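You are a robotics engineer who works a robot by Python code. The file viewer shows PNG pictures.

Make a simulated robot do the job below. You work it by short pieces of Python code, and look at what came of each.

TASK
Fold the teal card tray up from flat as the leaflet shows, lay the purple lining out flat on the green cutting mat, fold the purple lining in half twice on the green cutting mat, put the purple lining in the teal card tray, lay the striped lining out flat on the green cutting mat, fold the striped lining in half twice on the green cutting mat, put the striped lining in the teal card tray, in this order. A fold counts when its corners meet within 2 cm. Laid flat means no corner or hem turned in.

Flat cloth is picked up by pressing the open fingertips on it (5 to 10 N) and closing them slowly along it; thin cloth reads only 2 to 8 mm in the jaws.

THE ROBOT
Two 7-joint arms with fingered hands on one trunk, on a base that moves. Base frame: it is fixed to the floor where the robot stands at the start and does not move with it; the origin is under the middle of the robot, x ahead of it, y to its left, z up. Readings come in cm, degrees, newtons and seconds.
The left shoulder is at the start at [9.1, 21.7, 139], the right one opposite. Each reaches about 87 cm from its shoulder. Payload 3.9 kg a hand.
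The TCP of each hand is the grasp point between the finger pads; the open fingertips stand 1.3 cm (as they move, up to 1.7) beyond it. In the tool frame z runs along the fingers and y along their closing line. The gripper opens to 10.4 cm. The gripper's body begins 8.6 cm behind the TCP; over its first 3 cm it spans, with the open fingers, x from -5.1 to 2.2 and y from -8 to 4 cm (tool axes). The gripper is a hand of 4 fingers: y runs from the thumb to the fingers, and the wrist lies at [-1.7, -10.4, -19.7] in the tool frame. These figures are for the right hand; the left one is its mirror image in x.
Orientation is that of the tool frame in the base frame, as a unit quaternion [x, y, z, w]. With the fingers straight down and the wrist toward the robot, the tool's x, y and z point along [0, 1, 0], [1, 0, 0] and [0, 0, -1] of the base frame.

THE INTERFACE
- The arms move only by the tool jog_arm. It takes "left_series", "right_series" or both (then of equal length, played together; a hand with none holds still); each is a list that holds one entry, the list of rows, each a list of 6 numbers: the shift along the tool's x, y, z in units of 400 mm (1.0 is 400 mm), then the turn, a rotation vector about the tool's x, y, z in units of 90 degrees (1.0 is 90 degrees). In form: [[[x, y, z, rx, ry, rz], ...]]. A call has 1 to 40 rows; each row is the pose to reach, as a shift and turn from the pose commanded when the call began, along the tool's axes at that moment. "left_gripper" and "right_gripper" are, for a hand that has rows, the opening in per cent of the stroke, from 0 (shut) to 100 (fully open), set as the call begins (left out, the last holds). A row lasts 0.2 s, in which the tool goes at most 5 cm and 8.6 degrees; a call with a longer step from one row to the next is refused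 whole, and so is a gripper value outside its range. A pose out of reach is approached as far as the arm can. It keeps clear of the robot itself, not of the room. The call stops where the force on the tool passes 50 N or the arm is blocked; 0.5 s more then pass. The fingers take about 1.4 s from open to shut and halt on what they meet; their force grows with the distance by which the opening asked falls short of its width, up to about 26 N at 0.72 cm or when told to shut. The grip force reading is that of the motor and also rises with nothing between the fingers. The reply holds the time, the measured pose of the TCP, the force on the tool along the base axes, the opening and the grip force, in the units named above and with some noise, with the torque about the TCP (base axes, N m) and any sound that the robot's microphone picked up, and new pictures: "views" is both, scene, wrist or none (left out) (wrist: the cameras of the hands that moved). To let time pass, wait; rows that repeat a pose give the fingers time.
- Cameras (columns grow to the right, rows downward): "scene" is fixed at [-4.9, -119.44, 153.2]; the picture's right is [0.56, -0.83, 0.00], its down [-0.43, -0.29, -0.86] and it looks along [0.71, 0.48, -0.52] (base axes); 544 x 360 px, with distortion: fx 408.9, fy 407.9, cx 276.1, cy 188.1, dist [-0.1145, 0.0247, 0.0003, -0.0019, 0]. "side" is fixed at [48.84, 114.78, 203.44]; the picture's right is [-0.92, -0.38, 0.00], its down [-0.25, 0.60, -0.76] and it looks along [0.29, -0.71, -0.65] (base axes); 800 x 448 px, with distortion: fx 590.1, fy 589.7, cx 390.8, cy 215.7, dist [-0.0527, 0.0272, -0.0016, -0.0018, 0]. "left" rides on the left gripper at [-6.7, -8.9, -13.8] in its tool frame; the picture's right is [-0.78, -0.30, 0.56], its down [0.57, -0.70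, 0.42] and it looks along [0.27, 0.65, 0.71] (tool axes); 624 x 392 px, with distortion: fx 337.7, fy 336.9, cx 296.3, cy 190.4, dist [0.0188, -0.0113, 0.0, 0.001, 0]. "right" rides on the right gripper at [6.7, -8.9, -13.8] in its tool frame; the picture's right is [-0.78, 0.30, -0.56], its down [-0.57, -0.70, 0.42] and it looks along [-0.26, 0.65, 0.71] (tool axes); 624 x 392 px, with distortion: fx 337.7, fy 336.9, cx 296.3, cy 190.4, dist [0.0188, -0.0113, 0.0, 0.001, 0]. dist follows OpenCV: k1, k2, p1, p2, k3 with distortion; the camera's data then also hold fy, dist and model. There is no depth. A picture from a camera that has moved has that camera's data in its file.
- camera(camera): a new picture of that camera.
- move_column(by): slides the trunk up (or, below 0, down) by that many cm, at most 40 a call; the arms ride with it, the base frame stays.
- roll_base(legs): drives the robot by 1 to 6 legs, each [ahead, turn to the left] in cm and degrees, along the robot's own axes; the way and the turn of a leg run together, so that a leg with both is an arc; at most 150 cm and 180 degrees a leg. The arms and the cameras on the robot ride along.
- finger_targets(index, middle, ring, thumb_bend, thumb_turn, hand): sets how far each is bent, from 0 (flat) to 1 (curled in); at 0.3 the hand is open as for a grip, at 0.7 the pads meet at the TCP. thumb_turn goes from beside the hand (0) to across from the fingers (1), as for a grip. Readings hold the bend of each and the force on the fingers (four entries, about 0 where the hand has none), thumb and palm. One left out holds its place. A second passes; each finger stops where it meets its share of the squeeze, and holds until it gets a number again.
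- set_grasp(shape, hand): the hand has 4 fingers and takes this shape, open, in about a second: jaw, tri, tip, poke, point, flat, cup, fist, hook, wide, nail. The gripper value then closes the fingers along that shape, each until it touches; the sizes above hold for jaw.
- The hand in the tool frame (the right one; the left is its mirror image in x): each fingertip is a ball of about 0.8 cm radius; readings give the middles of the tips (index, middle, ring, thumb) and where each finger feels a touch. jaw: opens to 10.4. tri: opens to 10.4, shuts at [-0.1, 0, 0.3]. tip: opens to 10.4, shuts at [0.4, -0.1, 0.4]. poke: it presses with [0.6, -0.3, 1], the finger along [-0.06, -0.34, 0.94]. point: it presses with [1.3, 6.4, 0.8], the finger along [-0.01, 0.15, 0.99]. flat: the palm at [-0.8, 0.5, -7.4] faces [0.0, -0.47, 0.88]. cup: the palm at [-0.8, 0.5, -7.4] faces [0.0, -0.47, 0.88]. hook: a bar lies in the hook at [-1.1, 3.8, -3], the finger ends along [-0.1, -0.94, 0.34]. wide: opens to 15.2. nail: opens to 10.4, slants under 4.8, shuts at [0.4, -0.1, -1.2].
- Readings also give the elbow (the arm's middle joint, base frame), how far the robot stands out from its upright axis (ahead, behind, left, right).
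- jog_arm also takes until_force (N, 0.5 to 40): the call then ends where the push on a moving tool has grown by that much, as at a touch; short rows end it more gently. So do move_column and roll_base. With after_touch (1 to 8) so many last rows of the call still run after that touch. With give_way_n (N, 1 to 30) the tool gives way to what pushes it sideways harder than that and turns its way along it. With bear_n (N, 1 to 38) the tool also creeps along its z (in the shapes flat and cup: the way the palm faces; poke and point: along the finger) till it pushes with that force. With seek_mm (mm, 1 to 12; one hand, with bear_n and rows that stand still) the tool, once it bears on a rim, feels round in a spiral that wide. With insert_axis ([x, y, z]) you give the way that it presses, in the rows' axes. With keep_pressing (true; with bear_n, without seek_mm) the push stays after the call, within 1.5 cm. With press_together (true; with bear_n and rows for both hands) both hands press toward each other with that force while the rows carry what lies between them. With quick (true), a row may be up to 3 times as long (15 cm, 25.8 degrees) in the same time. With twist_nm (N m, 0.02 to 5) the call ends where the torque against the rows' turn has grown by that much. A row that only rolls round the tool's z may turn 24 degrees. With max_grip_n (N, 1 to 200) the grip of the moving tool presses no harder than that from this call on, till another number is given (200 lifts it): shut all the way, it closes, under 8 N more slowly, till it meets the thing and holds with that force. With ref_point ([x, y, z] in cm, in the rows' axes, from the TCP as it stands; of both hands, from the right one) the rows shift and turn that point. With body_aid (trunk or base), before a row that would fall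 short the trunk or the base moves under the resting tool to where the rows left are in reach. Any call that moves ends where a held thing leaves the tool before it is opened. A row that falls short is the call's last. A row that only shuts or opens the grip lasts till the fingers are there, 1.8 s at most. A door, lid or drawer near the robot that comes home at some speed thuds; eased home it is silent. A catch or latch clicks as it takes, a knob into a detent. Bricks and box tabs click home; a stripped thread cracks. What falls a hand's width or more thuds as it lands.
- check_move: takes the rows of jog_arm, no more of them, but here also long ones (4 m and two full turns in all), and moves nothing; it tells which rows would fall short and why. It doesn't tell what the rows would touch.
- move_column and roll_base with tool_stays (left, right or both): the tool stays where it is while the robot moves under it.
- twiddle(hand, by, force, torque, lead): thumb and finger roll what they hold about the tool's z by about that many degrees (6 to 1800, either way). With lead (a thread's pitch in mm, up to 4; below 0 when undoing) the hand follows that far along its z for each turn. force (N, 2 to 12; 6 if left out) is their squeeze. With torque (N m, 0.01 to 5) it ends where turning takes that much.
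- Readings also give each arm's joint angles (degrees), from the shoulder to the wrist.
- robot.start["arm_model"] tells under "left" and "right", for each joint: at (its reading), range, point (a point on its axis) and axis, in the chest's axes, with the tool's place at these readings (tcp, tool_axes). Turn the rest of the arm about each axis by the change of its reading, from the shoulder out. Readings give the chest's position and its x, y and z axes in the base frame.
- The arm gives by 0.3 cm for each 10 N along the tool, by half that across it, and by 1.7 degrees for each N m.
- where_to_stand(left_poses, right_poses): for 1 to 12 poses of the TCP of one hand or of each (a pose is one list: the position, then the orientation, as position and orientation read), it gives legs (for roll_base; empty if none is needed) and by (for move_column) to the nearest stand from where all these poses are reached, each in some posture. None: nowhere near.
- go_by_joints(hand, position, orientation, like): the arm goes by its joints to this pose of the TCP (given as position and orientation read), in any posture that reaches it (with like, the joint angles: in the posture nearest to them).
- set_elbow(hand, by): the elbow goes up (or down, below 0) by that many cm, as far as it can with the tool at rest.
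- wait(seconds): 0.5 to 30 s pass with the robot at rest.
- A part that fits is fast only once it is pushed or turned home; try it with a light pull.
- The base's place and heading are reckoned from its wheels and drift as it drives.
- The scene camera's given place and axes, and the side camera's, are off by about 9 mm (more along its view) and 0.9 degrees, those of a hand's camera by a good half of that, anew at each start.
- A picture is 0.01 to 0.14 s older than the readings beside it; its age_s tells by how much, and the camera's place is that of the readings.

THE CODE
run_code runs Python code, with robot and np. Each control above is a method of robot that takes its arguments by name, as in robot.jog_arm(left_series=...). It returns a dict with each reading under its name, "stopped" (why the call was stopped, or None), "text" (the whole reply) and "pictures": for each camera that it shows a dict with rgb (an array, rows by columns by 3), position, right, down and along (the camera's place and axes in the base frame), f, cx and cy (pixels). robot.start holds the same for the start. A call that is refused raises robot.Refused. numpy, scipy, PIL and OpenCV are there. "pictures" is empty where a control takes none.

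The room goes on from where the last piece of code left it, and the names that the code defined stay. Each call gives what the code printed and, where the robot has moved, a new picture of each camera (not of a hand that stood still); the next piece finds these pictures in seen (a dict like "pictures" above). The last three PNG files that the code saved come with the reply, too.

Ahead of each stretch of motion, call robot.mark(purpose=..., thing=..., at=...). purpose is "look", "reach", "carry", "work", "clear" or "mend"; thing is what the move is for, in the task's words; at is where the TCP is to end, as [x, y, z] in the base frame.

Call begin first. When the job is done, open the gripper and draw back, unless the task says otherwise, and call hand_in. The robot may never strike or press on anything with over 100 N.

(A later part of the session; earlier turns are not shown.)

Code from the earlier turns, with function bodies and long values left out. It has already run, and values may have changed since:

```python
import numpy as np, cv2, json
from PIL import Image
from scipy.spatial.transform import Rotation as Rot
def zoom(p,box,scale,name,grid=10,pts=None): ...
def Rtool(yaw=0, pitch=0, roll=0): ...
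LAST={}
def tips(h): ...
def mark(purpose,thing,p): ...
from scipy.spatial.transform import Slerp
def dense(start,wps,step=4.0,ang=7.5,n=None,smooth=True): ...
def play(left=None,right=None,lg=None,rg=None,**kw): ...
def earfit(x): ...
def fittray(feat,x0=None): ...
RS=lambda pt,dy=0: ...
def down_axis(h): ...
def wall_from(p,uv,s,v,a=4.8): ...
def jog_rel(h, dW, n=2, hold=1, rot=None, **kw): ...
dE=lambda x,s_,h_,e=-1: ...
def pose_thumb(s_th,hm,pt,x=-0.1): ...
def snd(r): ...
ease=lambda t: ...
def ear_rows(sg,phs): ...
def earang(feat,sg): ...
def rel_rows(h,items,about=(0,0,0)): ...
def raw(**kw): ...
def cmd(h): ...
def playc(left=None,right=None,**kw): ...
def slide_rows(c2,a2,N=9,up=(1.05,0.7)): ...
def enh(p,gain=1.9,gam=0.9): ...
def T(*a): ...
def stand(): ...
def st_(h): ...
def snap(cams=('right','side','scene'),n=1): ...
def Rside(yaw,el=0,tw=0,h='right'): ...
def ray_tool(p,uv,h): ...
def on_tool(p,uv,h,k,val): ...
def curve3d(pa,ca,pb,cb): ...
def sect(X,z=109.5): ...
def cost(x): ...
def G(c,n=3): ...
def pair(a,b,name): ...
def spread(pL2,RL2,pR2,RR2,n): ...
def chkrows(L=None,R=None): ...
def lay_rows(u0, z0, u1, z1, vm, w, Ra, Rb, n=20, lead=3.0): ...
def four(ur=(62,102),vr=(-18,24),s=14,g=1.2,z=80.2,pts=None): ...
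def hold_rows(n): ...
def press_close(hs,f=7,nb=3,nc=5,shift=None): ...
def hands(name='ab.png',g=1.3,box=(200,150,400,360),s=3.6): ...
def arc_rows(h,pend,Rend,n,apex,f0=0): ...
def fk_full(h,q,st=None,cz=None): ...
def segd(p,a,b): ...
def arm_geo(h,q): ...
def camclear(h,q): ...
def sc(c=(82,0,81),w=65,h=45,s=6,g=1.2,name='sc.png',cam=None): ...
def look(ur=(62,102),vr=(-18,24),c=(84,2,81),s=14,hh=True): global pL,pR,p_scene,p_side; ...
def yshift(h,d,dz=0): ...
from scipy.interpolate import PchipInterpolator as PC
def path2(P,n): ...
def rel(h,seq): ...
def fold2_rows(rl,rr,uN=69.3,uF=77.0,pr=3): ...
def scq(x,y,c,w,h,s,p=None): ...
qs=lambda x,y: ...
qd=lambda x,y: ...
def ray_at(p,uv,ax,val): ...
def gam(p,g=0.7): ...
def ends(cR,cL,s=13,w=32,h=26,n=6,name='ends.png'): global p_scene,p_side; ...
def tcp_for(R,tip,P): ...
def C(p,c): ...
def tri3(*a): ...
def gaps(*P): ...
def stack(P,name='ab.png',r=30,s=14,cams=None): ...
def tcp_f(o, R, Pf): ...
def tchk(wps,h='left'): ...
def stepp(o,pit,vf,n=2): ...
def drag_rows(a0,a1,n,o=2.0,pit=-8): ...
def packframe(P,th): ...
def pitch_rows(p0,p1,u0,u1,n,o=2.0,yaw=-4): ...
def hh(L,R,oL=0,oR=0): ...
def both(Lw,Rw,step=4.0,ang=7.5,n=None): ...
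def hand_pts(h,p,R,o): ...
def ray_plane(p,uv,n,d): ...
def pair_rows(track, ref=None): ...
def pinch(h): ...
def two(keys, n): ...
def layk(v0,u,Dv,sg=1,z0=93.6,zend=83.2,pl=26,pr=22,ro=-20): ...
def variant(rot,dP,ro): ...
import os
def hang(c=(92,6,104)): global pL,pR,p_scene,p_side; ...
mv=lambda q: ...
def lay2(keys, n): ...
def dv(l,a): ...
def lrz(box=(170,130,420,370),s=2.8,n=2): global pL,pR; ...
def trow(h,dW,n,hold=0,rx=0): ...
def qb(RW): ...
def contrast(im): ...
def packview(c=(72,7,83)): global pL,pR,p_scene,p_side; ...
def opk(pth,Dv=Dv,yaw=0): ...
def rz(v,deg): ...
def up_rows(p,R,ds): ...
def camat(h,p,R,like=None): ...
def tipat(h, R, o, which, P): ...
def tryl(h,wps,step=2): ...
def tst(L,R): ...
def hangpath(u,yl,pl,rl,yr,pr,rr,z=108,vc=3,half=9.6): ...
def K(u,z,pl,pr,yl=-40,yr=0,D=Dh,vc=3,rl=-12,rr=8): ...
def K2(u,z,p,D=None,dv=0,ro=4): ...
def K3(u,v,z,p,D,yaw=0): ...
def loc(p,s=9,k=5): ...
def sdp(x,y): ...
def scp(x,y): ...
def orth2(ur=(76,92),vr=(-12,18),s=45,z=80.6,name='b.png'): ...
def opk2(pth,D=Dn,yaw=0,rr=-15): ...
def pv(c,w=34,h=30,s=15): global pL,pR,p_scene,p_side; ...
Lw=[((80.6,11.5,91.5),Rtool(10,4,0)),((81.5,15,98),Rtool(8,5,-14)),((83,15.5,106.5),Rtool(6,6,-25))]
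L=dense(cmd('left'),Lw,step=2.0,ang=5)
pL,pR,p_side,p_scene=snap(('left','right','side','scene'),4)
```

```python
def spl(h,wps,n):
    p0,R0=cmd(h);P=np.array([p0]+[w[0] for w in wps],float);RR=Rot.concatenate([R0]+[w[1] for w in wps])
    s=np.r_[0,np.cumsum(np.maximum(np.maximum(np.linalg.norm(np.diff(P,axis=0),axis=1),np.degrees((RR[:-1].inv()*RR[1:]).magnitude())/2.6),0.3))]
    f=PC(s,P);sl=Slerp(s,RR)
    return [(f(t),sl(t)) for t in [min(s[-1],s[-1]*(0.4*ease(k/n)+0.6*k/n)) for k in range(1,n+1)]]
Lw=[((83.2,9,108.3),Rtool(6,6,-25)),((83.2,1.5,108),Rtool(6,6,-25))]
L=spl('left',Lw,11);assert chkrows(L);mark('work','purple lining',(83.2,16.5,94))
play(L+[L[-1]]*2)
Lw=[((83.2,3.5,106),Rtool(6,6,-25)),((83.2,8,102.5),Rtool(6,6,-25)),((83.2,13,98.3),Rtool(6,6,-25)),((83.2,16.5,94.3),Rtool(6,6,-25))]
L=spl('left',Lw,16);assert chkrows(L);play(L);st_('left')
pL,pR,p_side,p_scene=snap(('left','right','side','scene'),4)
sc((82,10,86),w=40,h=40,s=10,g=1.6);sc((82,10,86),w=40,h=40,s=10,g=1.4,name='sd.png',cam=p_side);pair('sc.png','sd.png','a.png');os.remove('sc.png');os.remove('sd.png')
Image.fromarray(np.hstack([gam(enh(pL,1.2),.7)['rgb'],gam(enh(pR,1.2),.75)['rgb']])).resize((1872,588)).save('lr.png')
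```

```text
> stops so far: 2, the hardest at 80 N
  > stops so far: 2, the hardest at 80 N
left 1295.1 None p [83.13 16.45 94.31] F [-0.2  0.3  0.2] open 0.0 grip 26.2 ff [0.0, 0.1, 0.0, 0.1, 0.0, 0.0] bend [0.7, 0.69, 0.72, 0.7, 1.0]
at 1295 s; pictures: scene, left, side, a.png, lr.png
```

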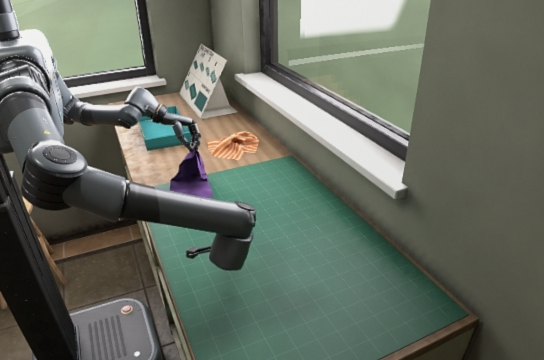

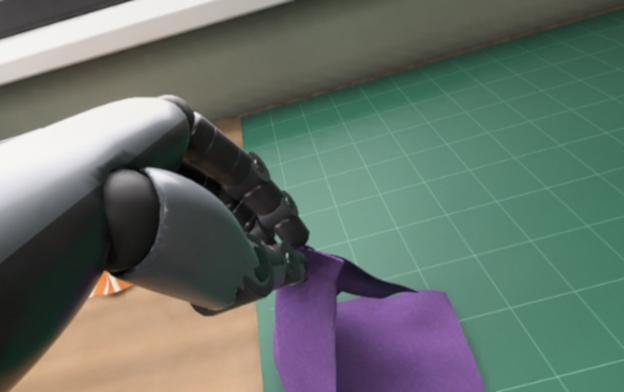

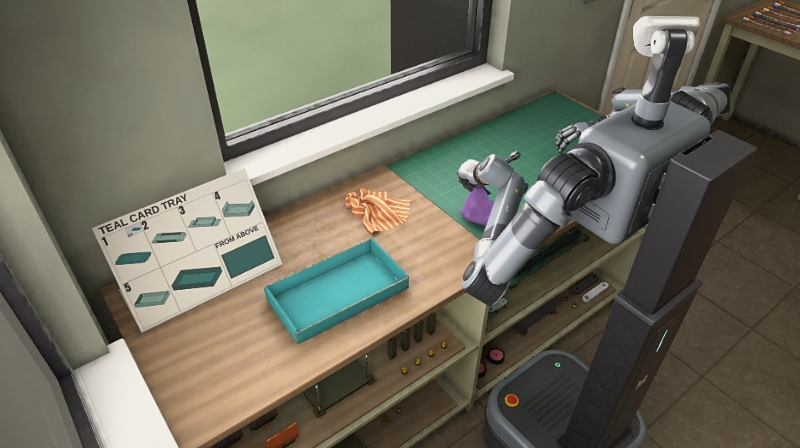

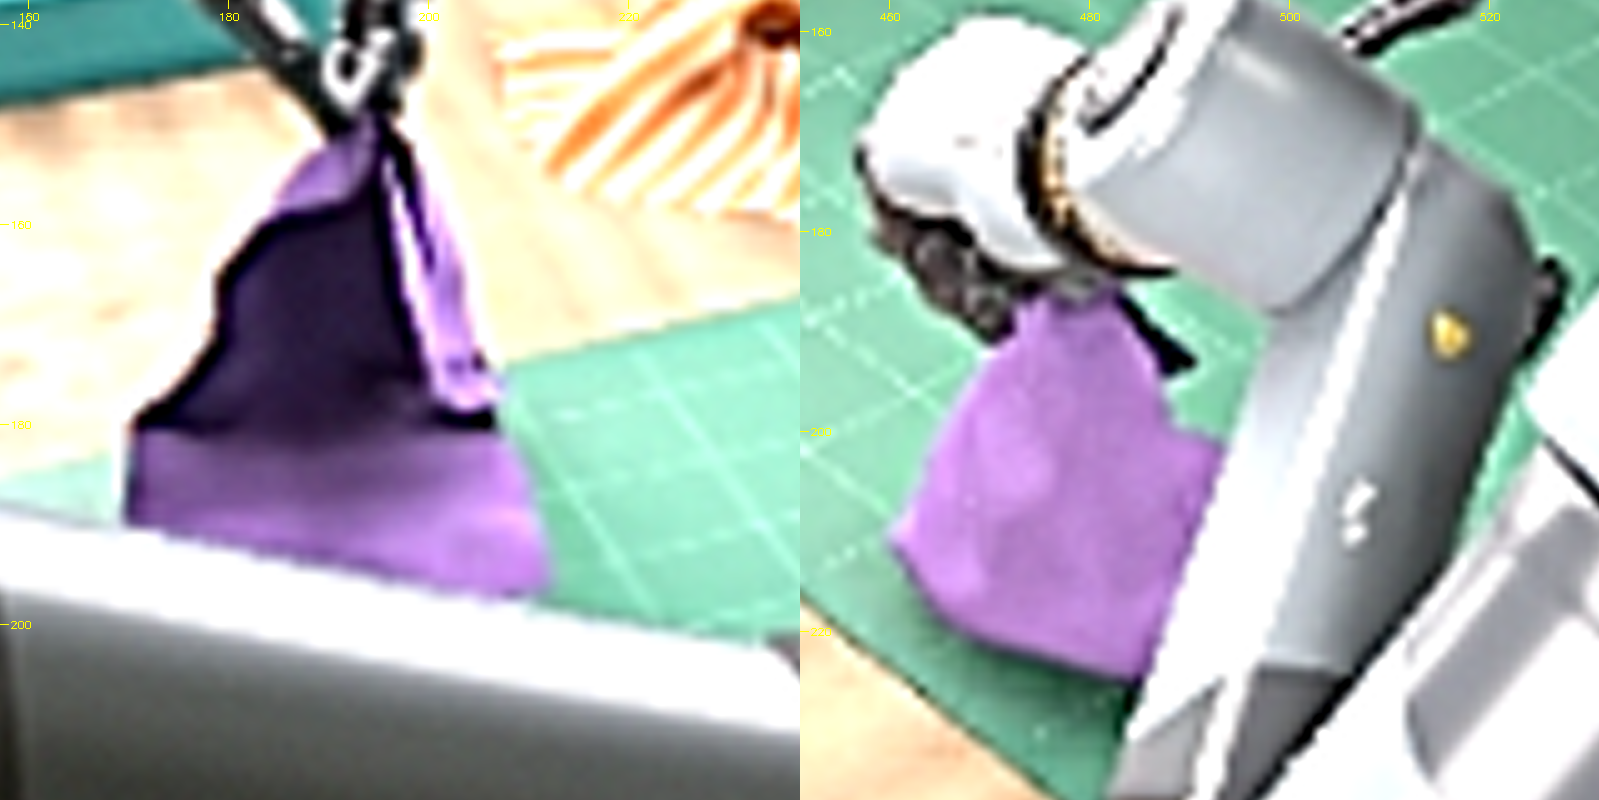

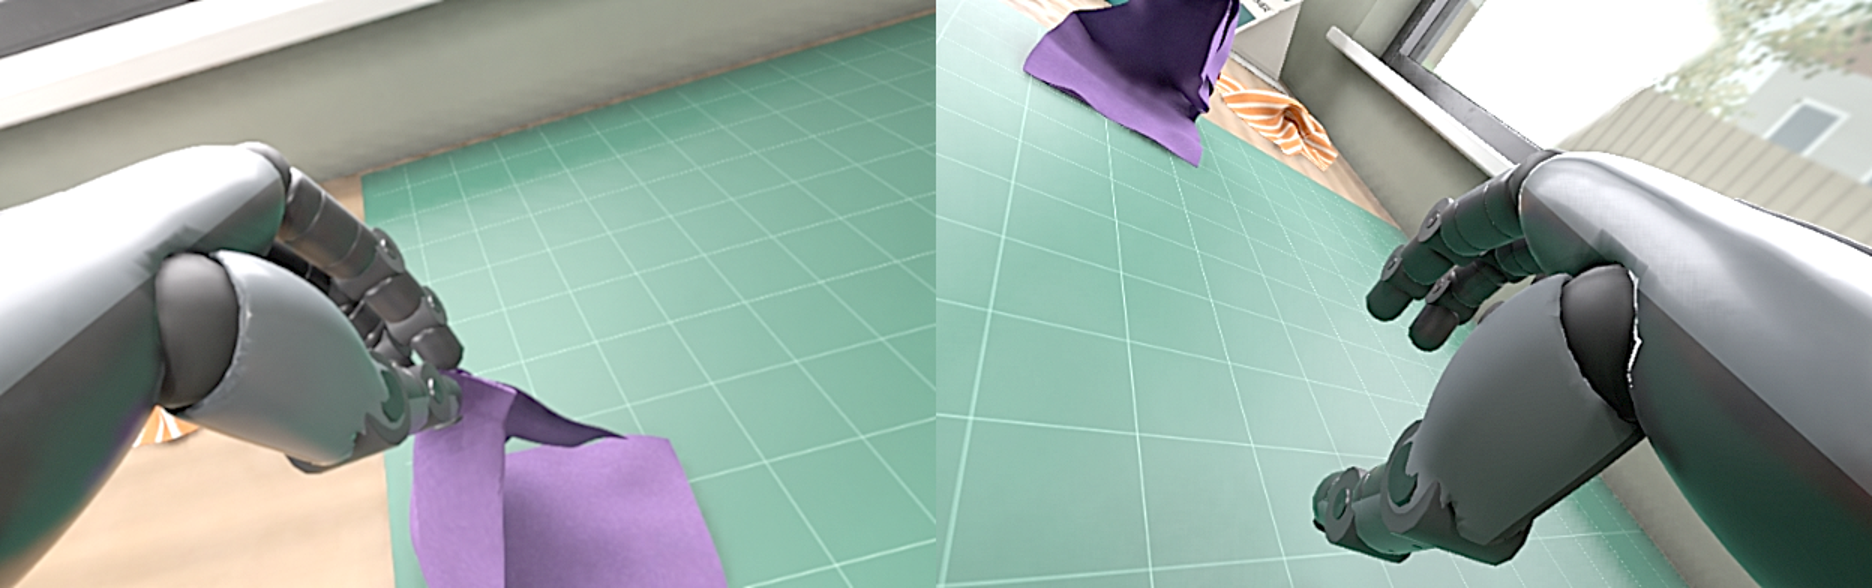

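```python
pL,pR=snap(('left','right'),6)
print('far',ray_at(pL,(446,293),2,80.5),ray_at(pR,(175,110),2,80.4),T((pL,(446,293)),(pR,(175,110))))
print('near',ray_at(pR,(58,46),2,80.5),'edge',ray_at(pL,(485,391),2,80.5))
zoom(gam(enh(pR,1.3),.7),(40,0,230,130),5,'a_.png',20);zoom(gam(enh(pL,1.3),.7),(300,240,500,392),4.5,'b_.png',20);pair('a_.png','b_.png','b.png');os.remove('a_.png');os.remove('b_.png')
four((68,94),(-2,24),22,z=80.5)
```

```text
far [85.1  5.7 80.5] [85.8  5.6 80.4] (array([85.5,  5.5, 80.3]), array([[-0.7, -3.6],
       [-2.4, -0.3]]))
near [72.7  6.9 80.5] edge [78.   6.7 80.5]
at 1295 s; pictures: b.png, four.png
```

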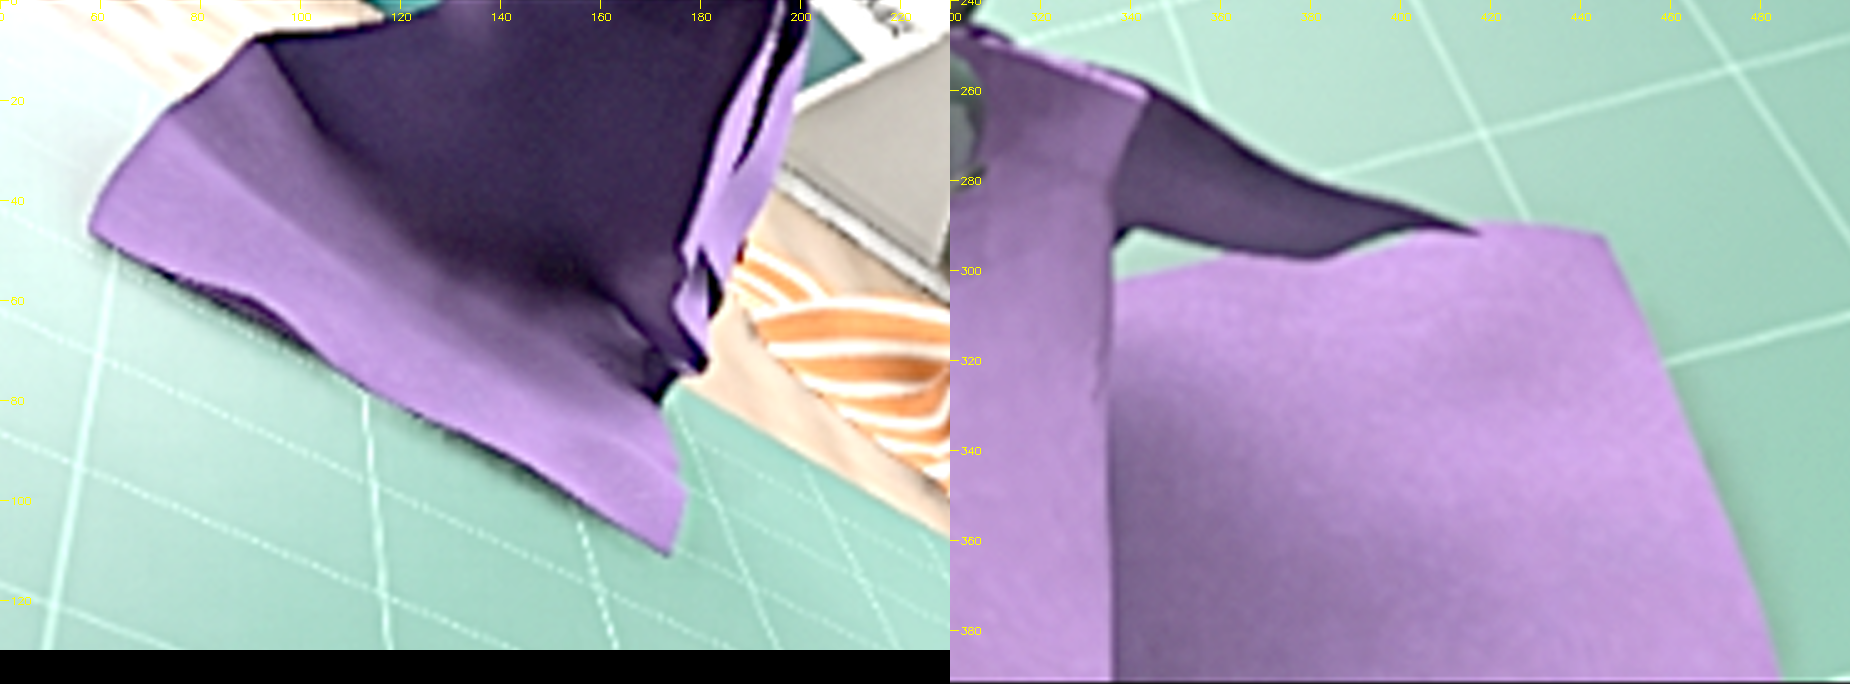

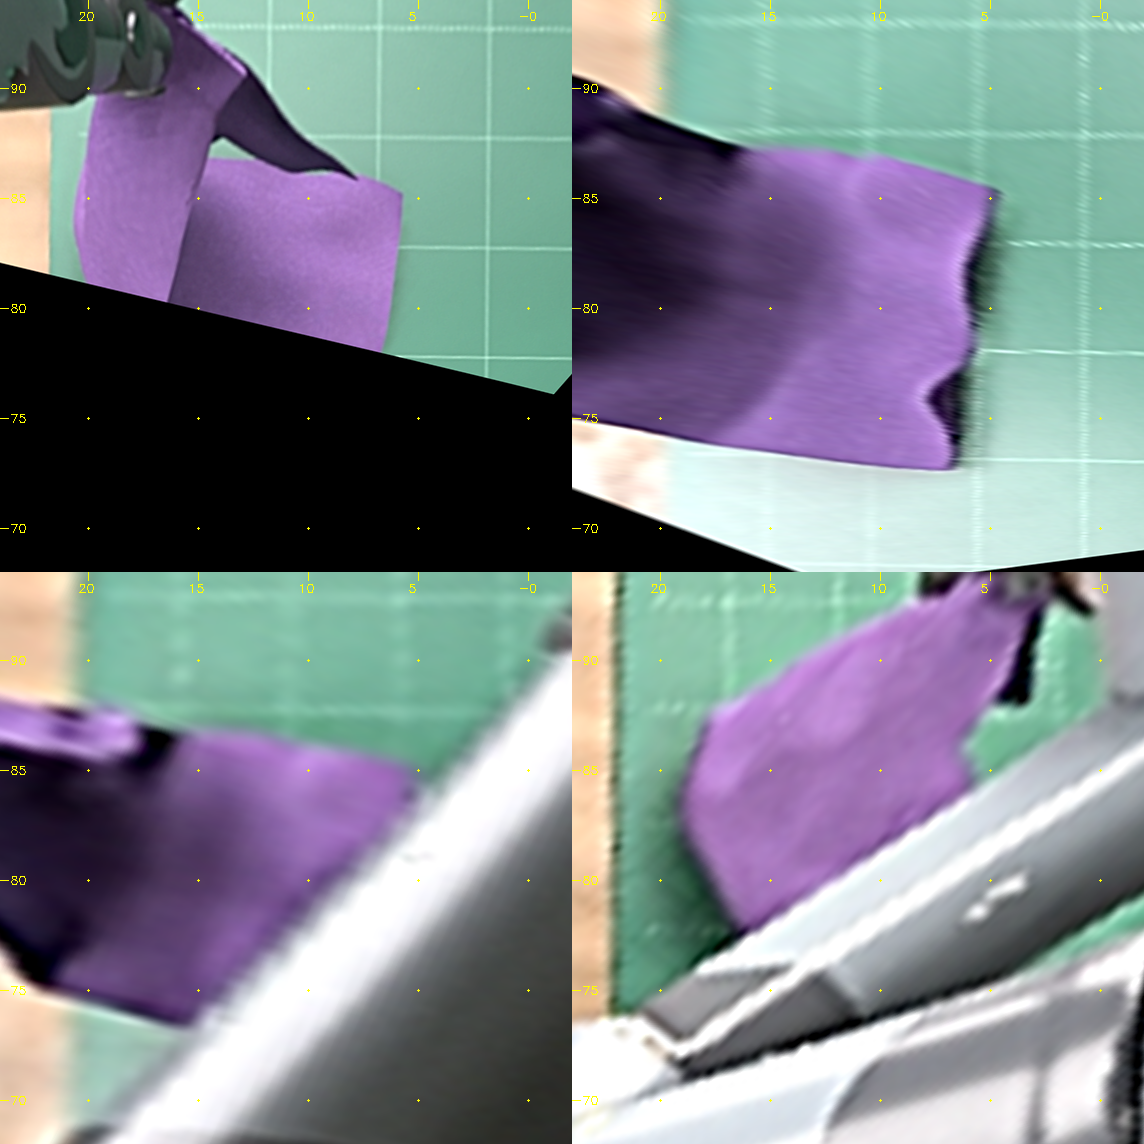

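```python
Lw=[((83,15,93),Rtool(5,7,-18)),((82.6,12,91.2),Rtool(3,9,-6)),((82.3,9.3,89.3),Rtool(2,12,5))]
L=spl('left',Lw,12);assert chkrows(L);mark('work','purple lining',(78.6,7.5,82));play(L);st_('left')
def v3():
    global pL,pR,p_side,p_scene
    pL,pR,p_side,p_scene=snap(('left','right','side','scene'),4)
    zoom(gam(enh(pR,1.4),.7),(40,0,230,130),5,'a_.png',20);zoom(gam(enh(pL,1.3),.7),(220,130,480,392),3.6,'b_.png',20);pair('a_.png','b_.png','b.png');os.remove('a_.png');os.remove('b_.png')
    sc((81,11,84),w=30,h=30,s=13,g=1.6);sc((81,11,84),w=30,h=30,s=13,g=1.4,name='sd.png',cam=p_side);pair('sc.png','sd.png','a.png');os.remove('sc.png');os.remove('sd.png')
v3()
```

```text
> stops so far: 2, the hardest at 80 N
left 1298.3 None p [82.16  9.27 89.01] F [ 0.3 -0.7  0.9] open 0.0 grip 26.2 ff [0.0, 0.0, 0.0, 0.1, 0.0, 0.0] bend [0.7, 0.69, 0.72, 0.7, 1.0]
at 1298 s; pictures: scene, left, side, b.png, a.png
```

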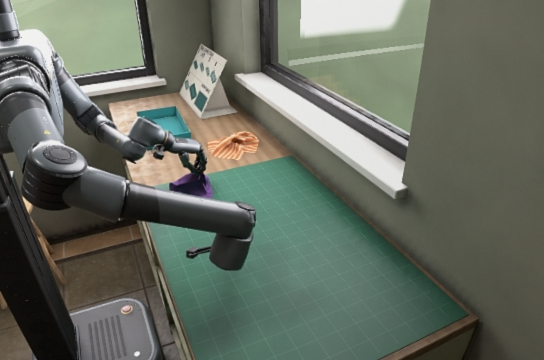

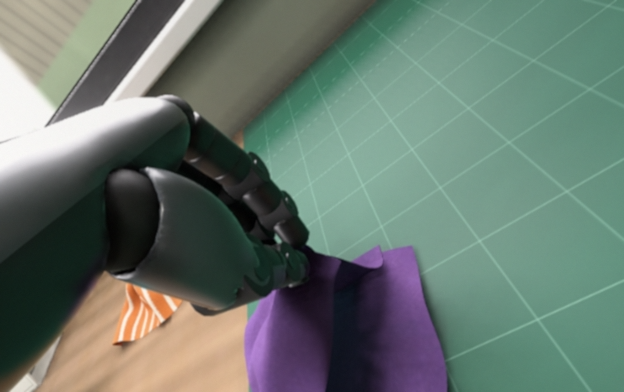

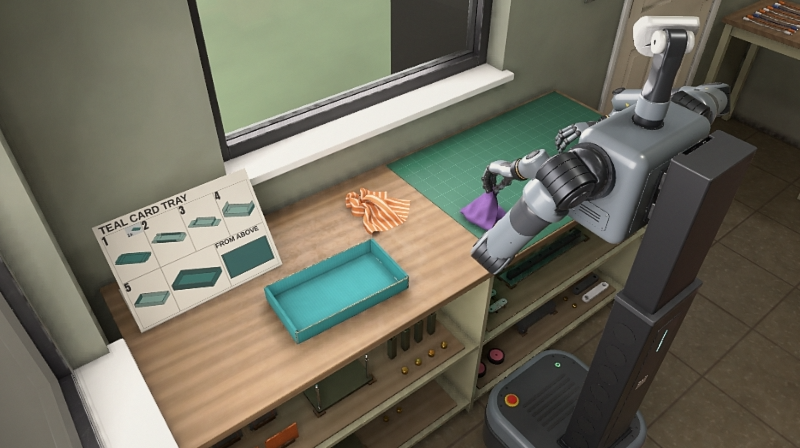

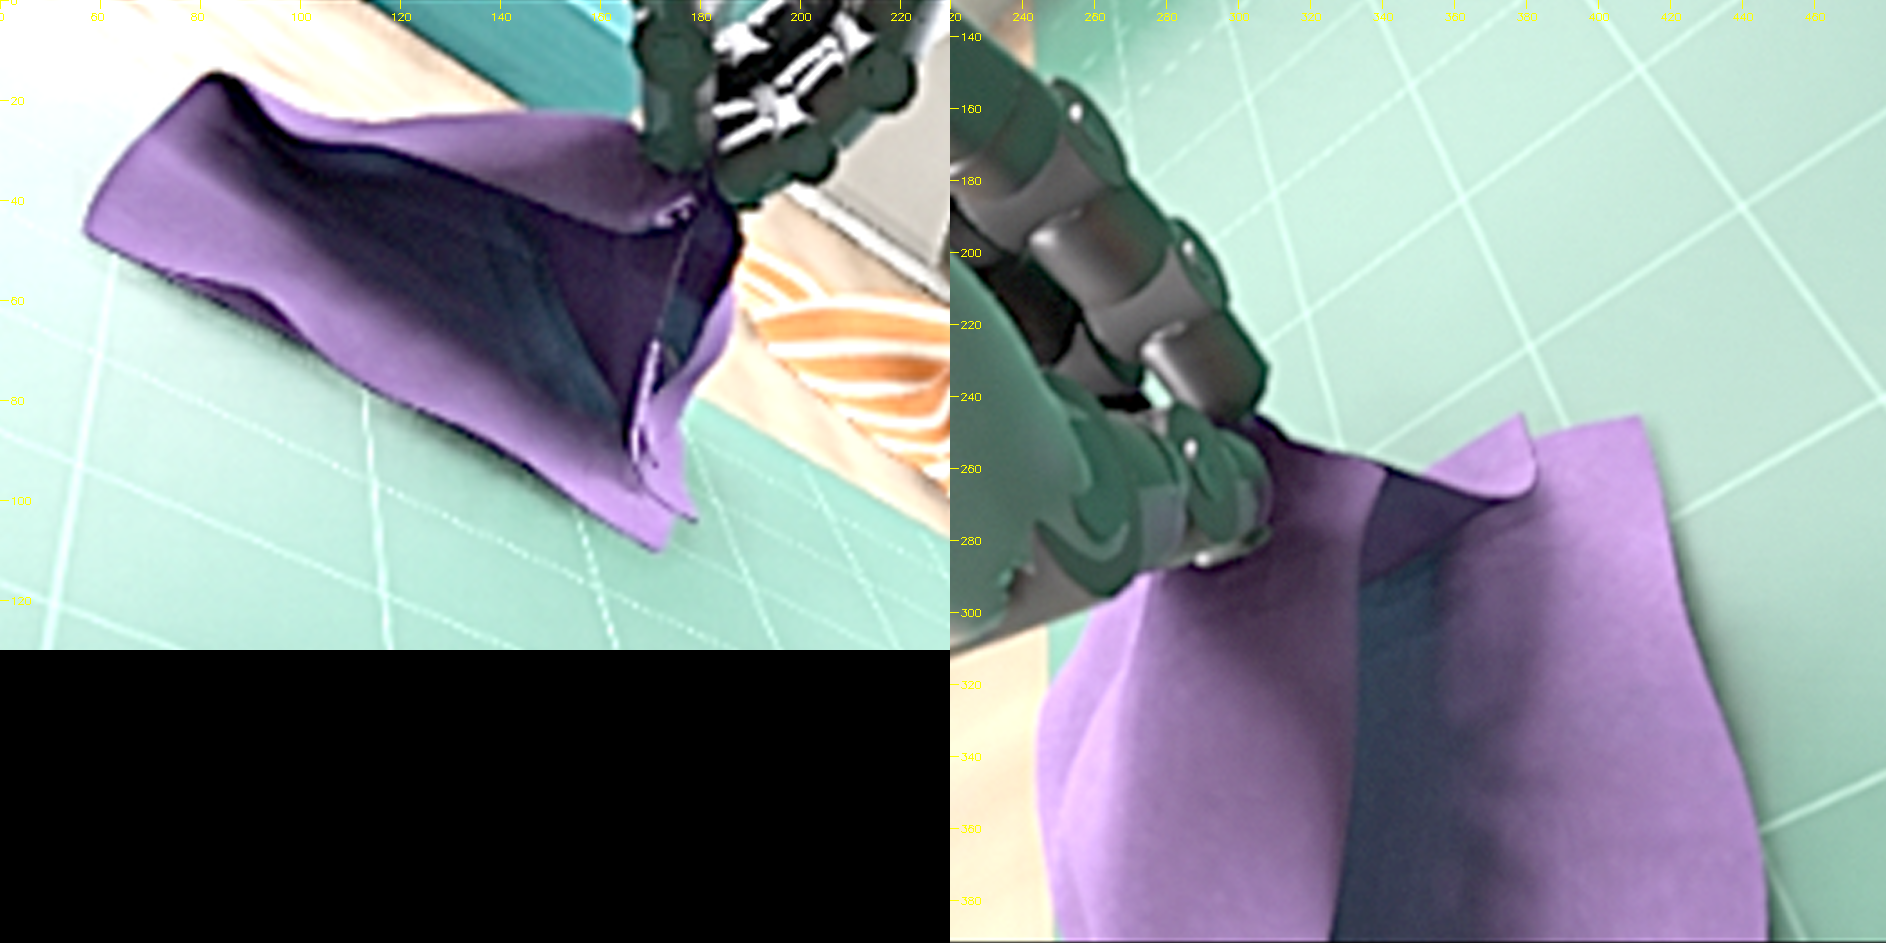

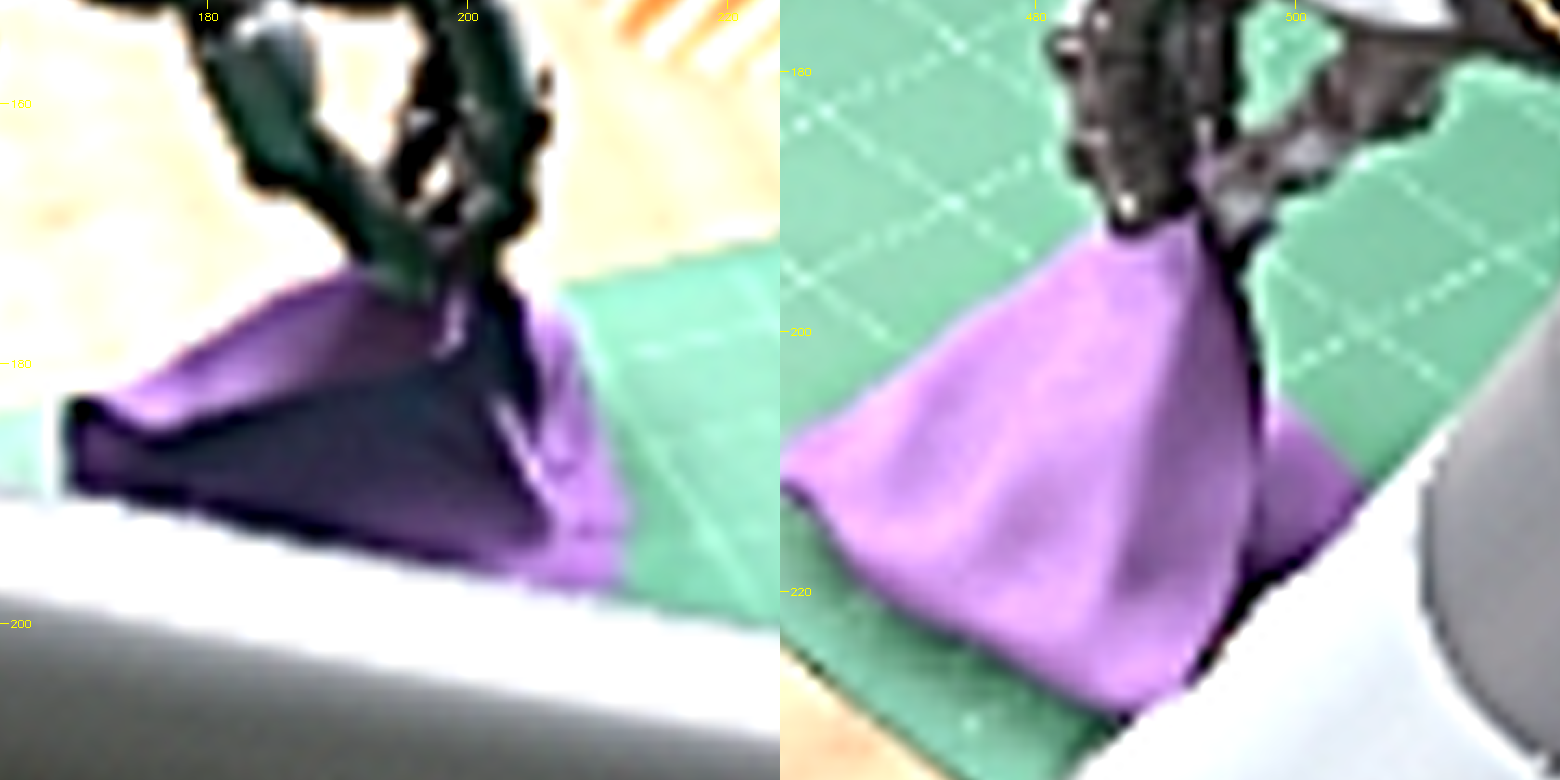

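```python
v3()
Image.fromarray(np.hstack([gam(enh(pL,1.2),.7)['rgb'],gam(enh(pR,1.4),.65)['rgb']])).resize((1872,588)).save('lr.png')
st_('left');st_('right');print(cmd('left')[0])
```

```text
left 1298.3 None p [82.16  9.27 89.01] F [ 0.3 -0.7  0.9] open 0.0 grip 26.2 ff [0.0, 0.0, 0.0, 0.1, 0.0, 0.0] bend [0.7, 0.69, 0.72, 0.7, 1.0]
right 1298.3 None p [ 82.14 -26.89  87.8 ] F [-0.   0.4  0.3] open 5.71 grip 0.1 ff [0.0, 0.0, 0.0, 0.0, 0.1, 0.0] bend [0.48, 0.48, 0.48, 0.48, 1.0]
[82.15804334  9.27368399 89.01      ]
at 1298 s; pictures: b.png, a.png, lr.png
```

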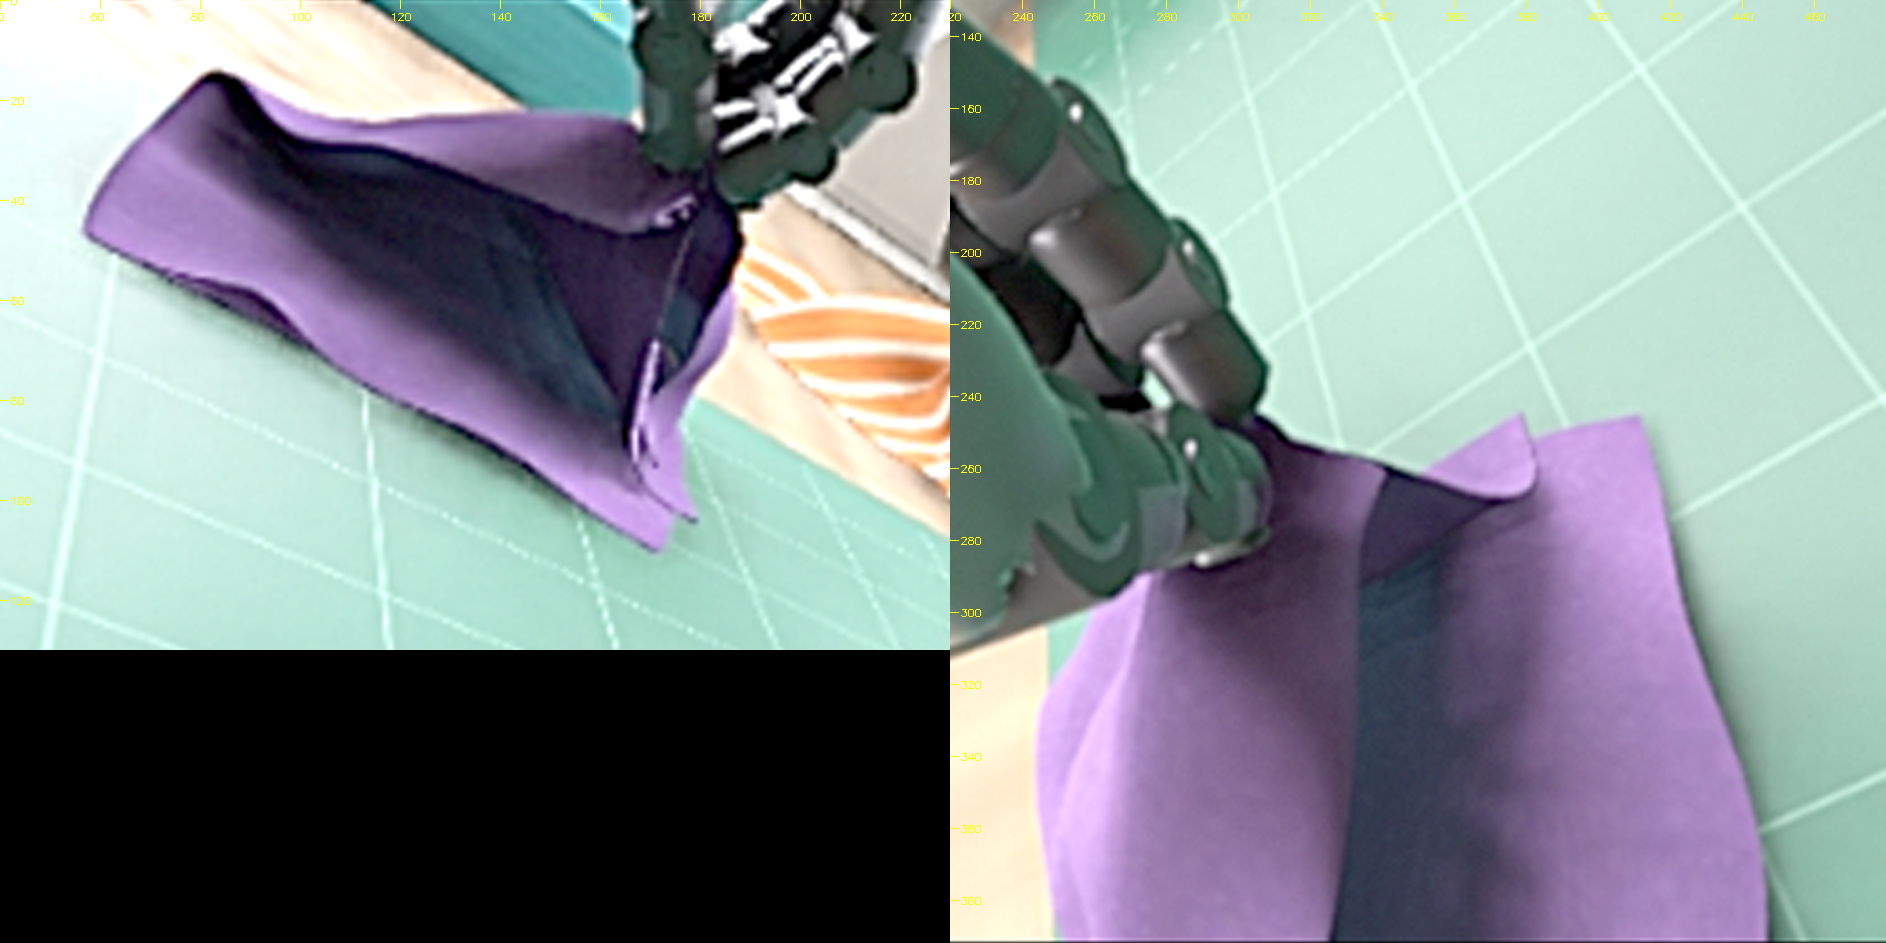

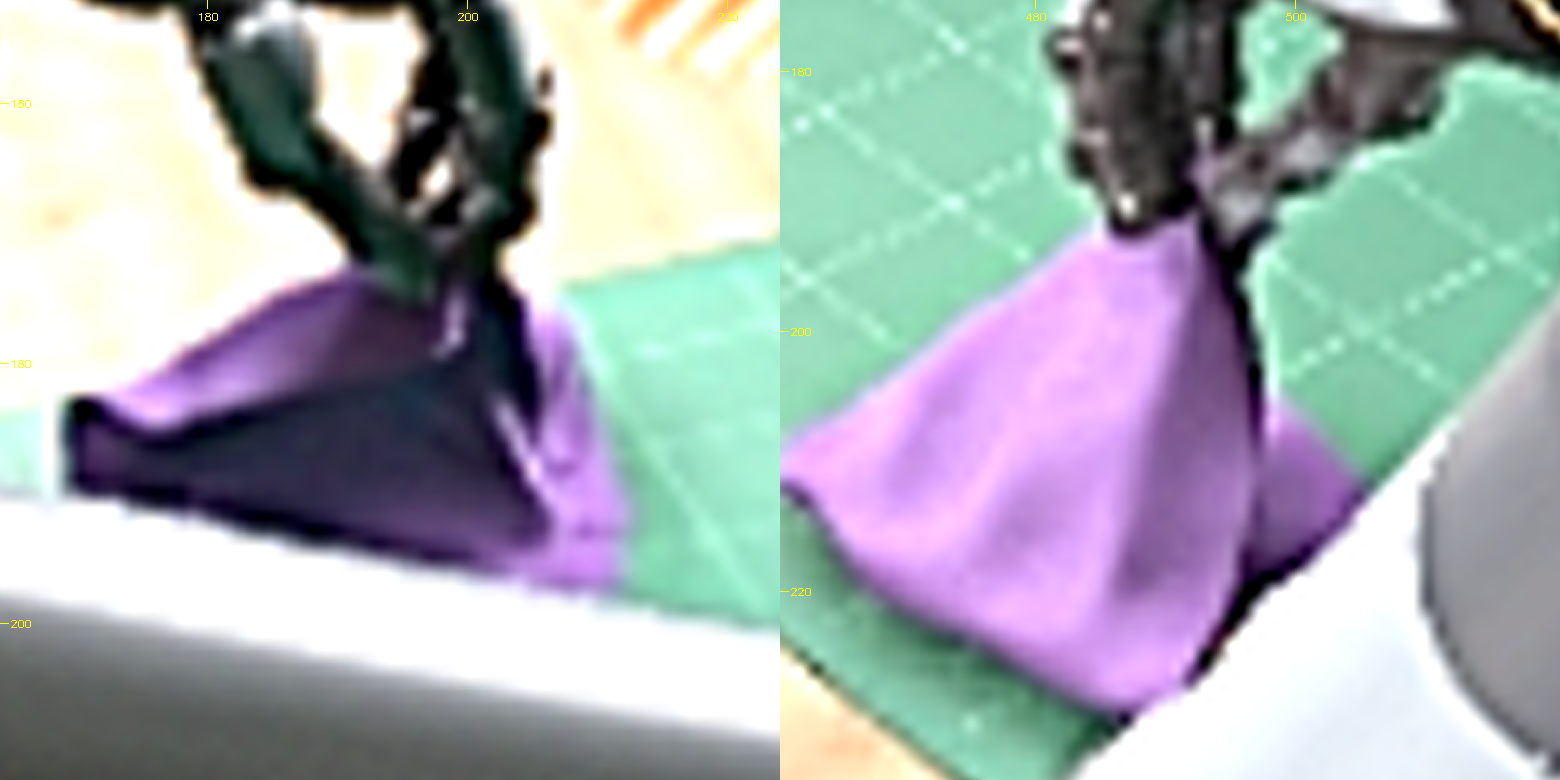

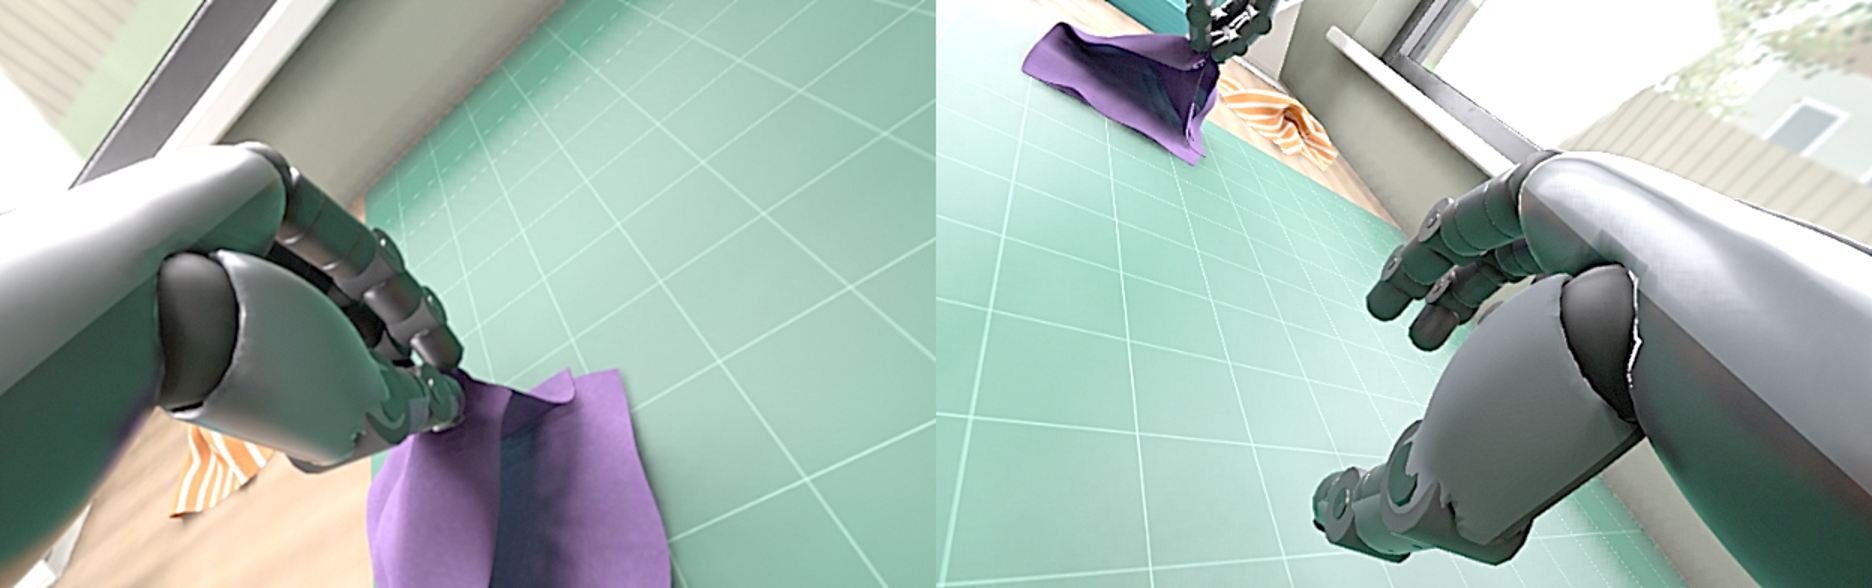

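```python
print('wing',T((pL,(378.5,245)),(pR,(179.5,104))))
print('lower far',T((pL,(412,245.5)),(pR,(172,110))))
print(ray_at(pL,(412,245.5),2,80.4),ray_at(pR,(172,110),2,80.4),ray_at(pR,(56.5,46),2,80.4))
print(ray_at(pL,(378.5,245),2,80.8),ray_at(pR,(179.5,104),2,80.8))
print(tips('left'))
```

```text
wing (array([86.5,  7.5, 80.7]), array([[-0.8, -1.5],
       [-0.9,  0. ]]))
lower far (array([85.4,  5.5, 80.2]), array([[-0.8, -1.5],
       [-1. ,  0. ]]))
[85.1  5.5 80.4] [85.3  5.1 80.4] [72.6  7.  80.4]
[86.3  7.5 80.8] [86.6  7.4 80.8]
[[83.26914463  8.48770815 88.86475577]
 [82.88841111 10.39229629 88.66857734]
 [82.15143586 12.29133042 89.33057197]
 [81.63752328  9.33926909 88.60930377]]
at 1298 s; pictures: none, as the robot has not moved
```

```python
mark('work','purple lining',(78.2,7.6,84.2))
L=spl('left',[(np.array((80.3,8.3,86.9)),Rtool(0,9,9)),(np.array((78.2,7.6,84.2)),Rtool(-2,6,13))],8)
assert chkrows(L)
play(L);st_('left');v3()
```

```text
> stops so far: 2, the hardest at 80 N
left 1300.3 None p [78.32  7.67 84.52] F [-0.   0.2  0.8] open 0.0 grip 26.4 ff [0.0, 0.0, 0.0, 0.0, 0.0, 0.1] bend [0.7, 0.69, 0.72, 0.7, 1.0]
at 1300 s; pictures: scene, left, side, b.png, a.png
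```

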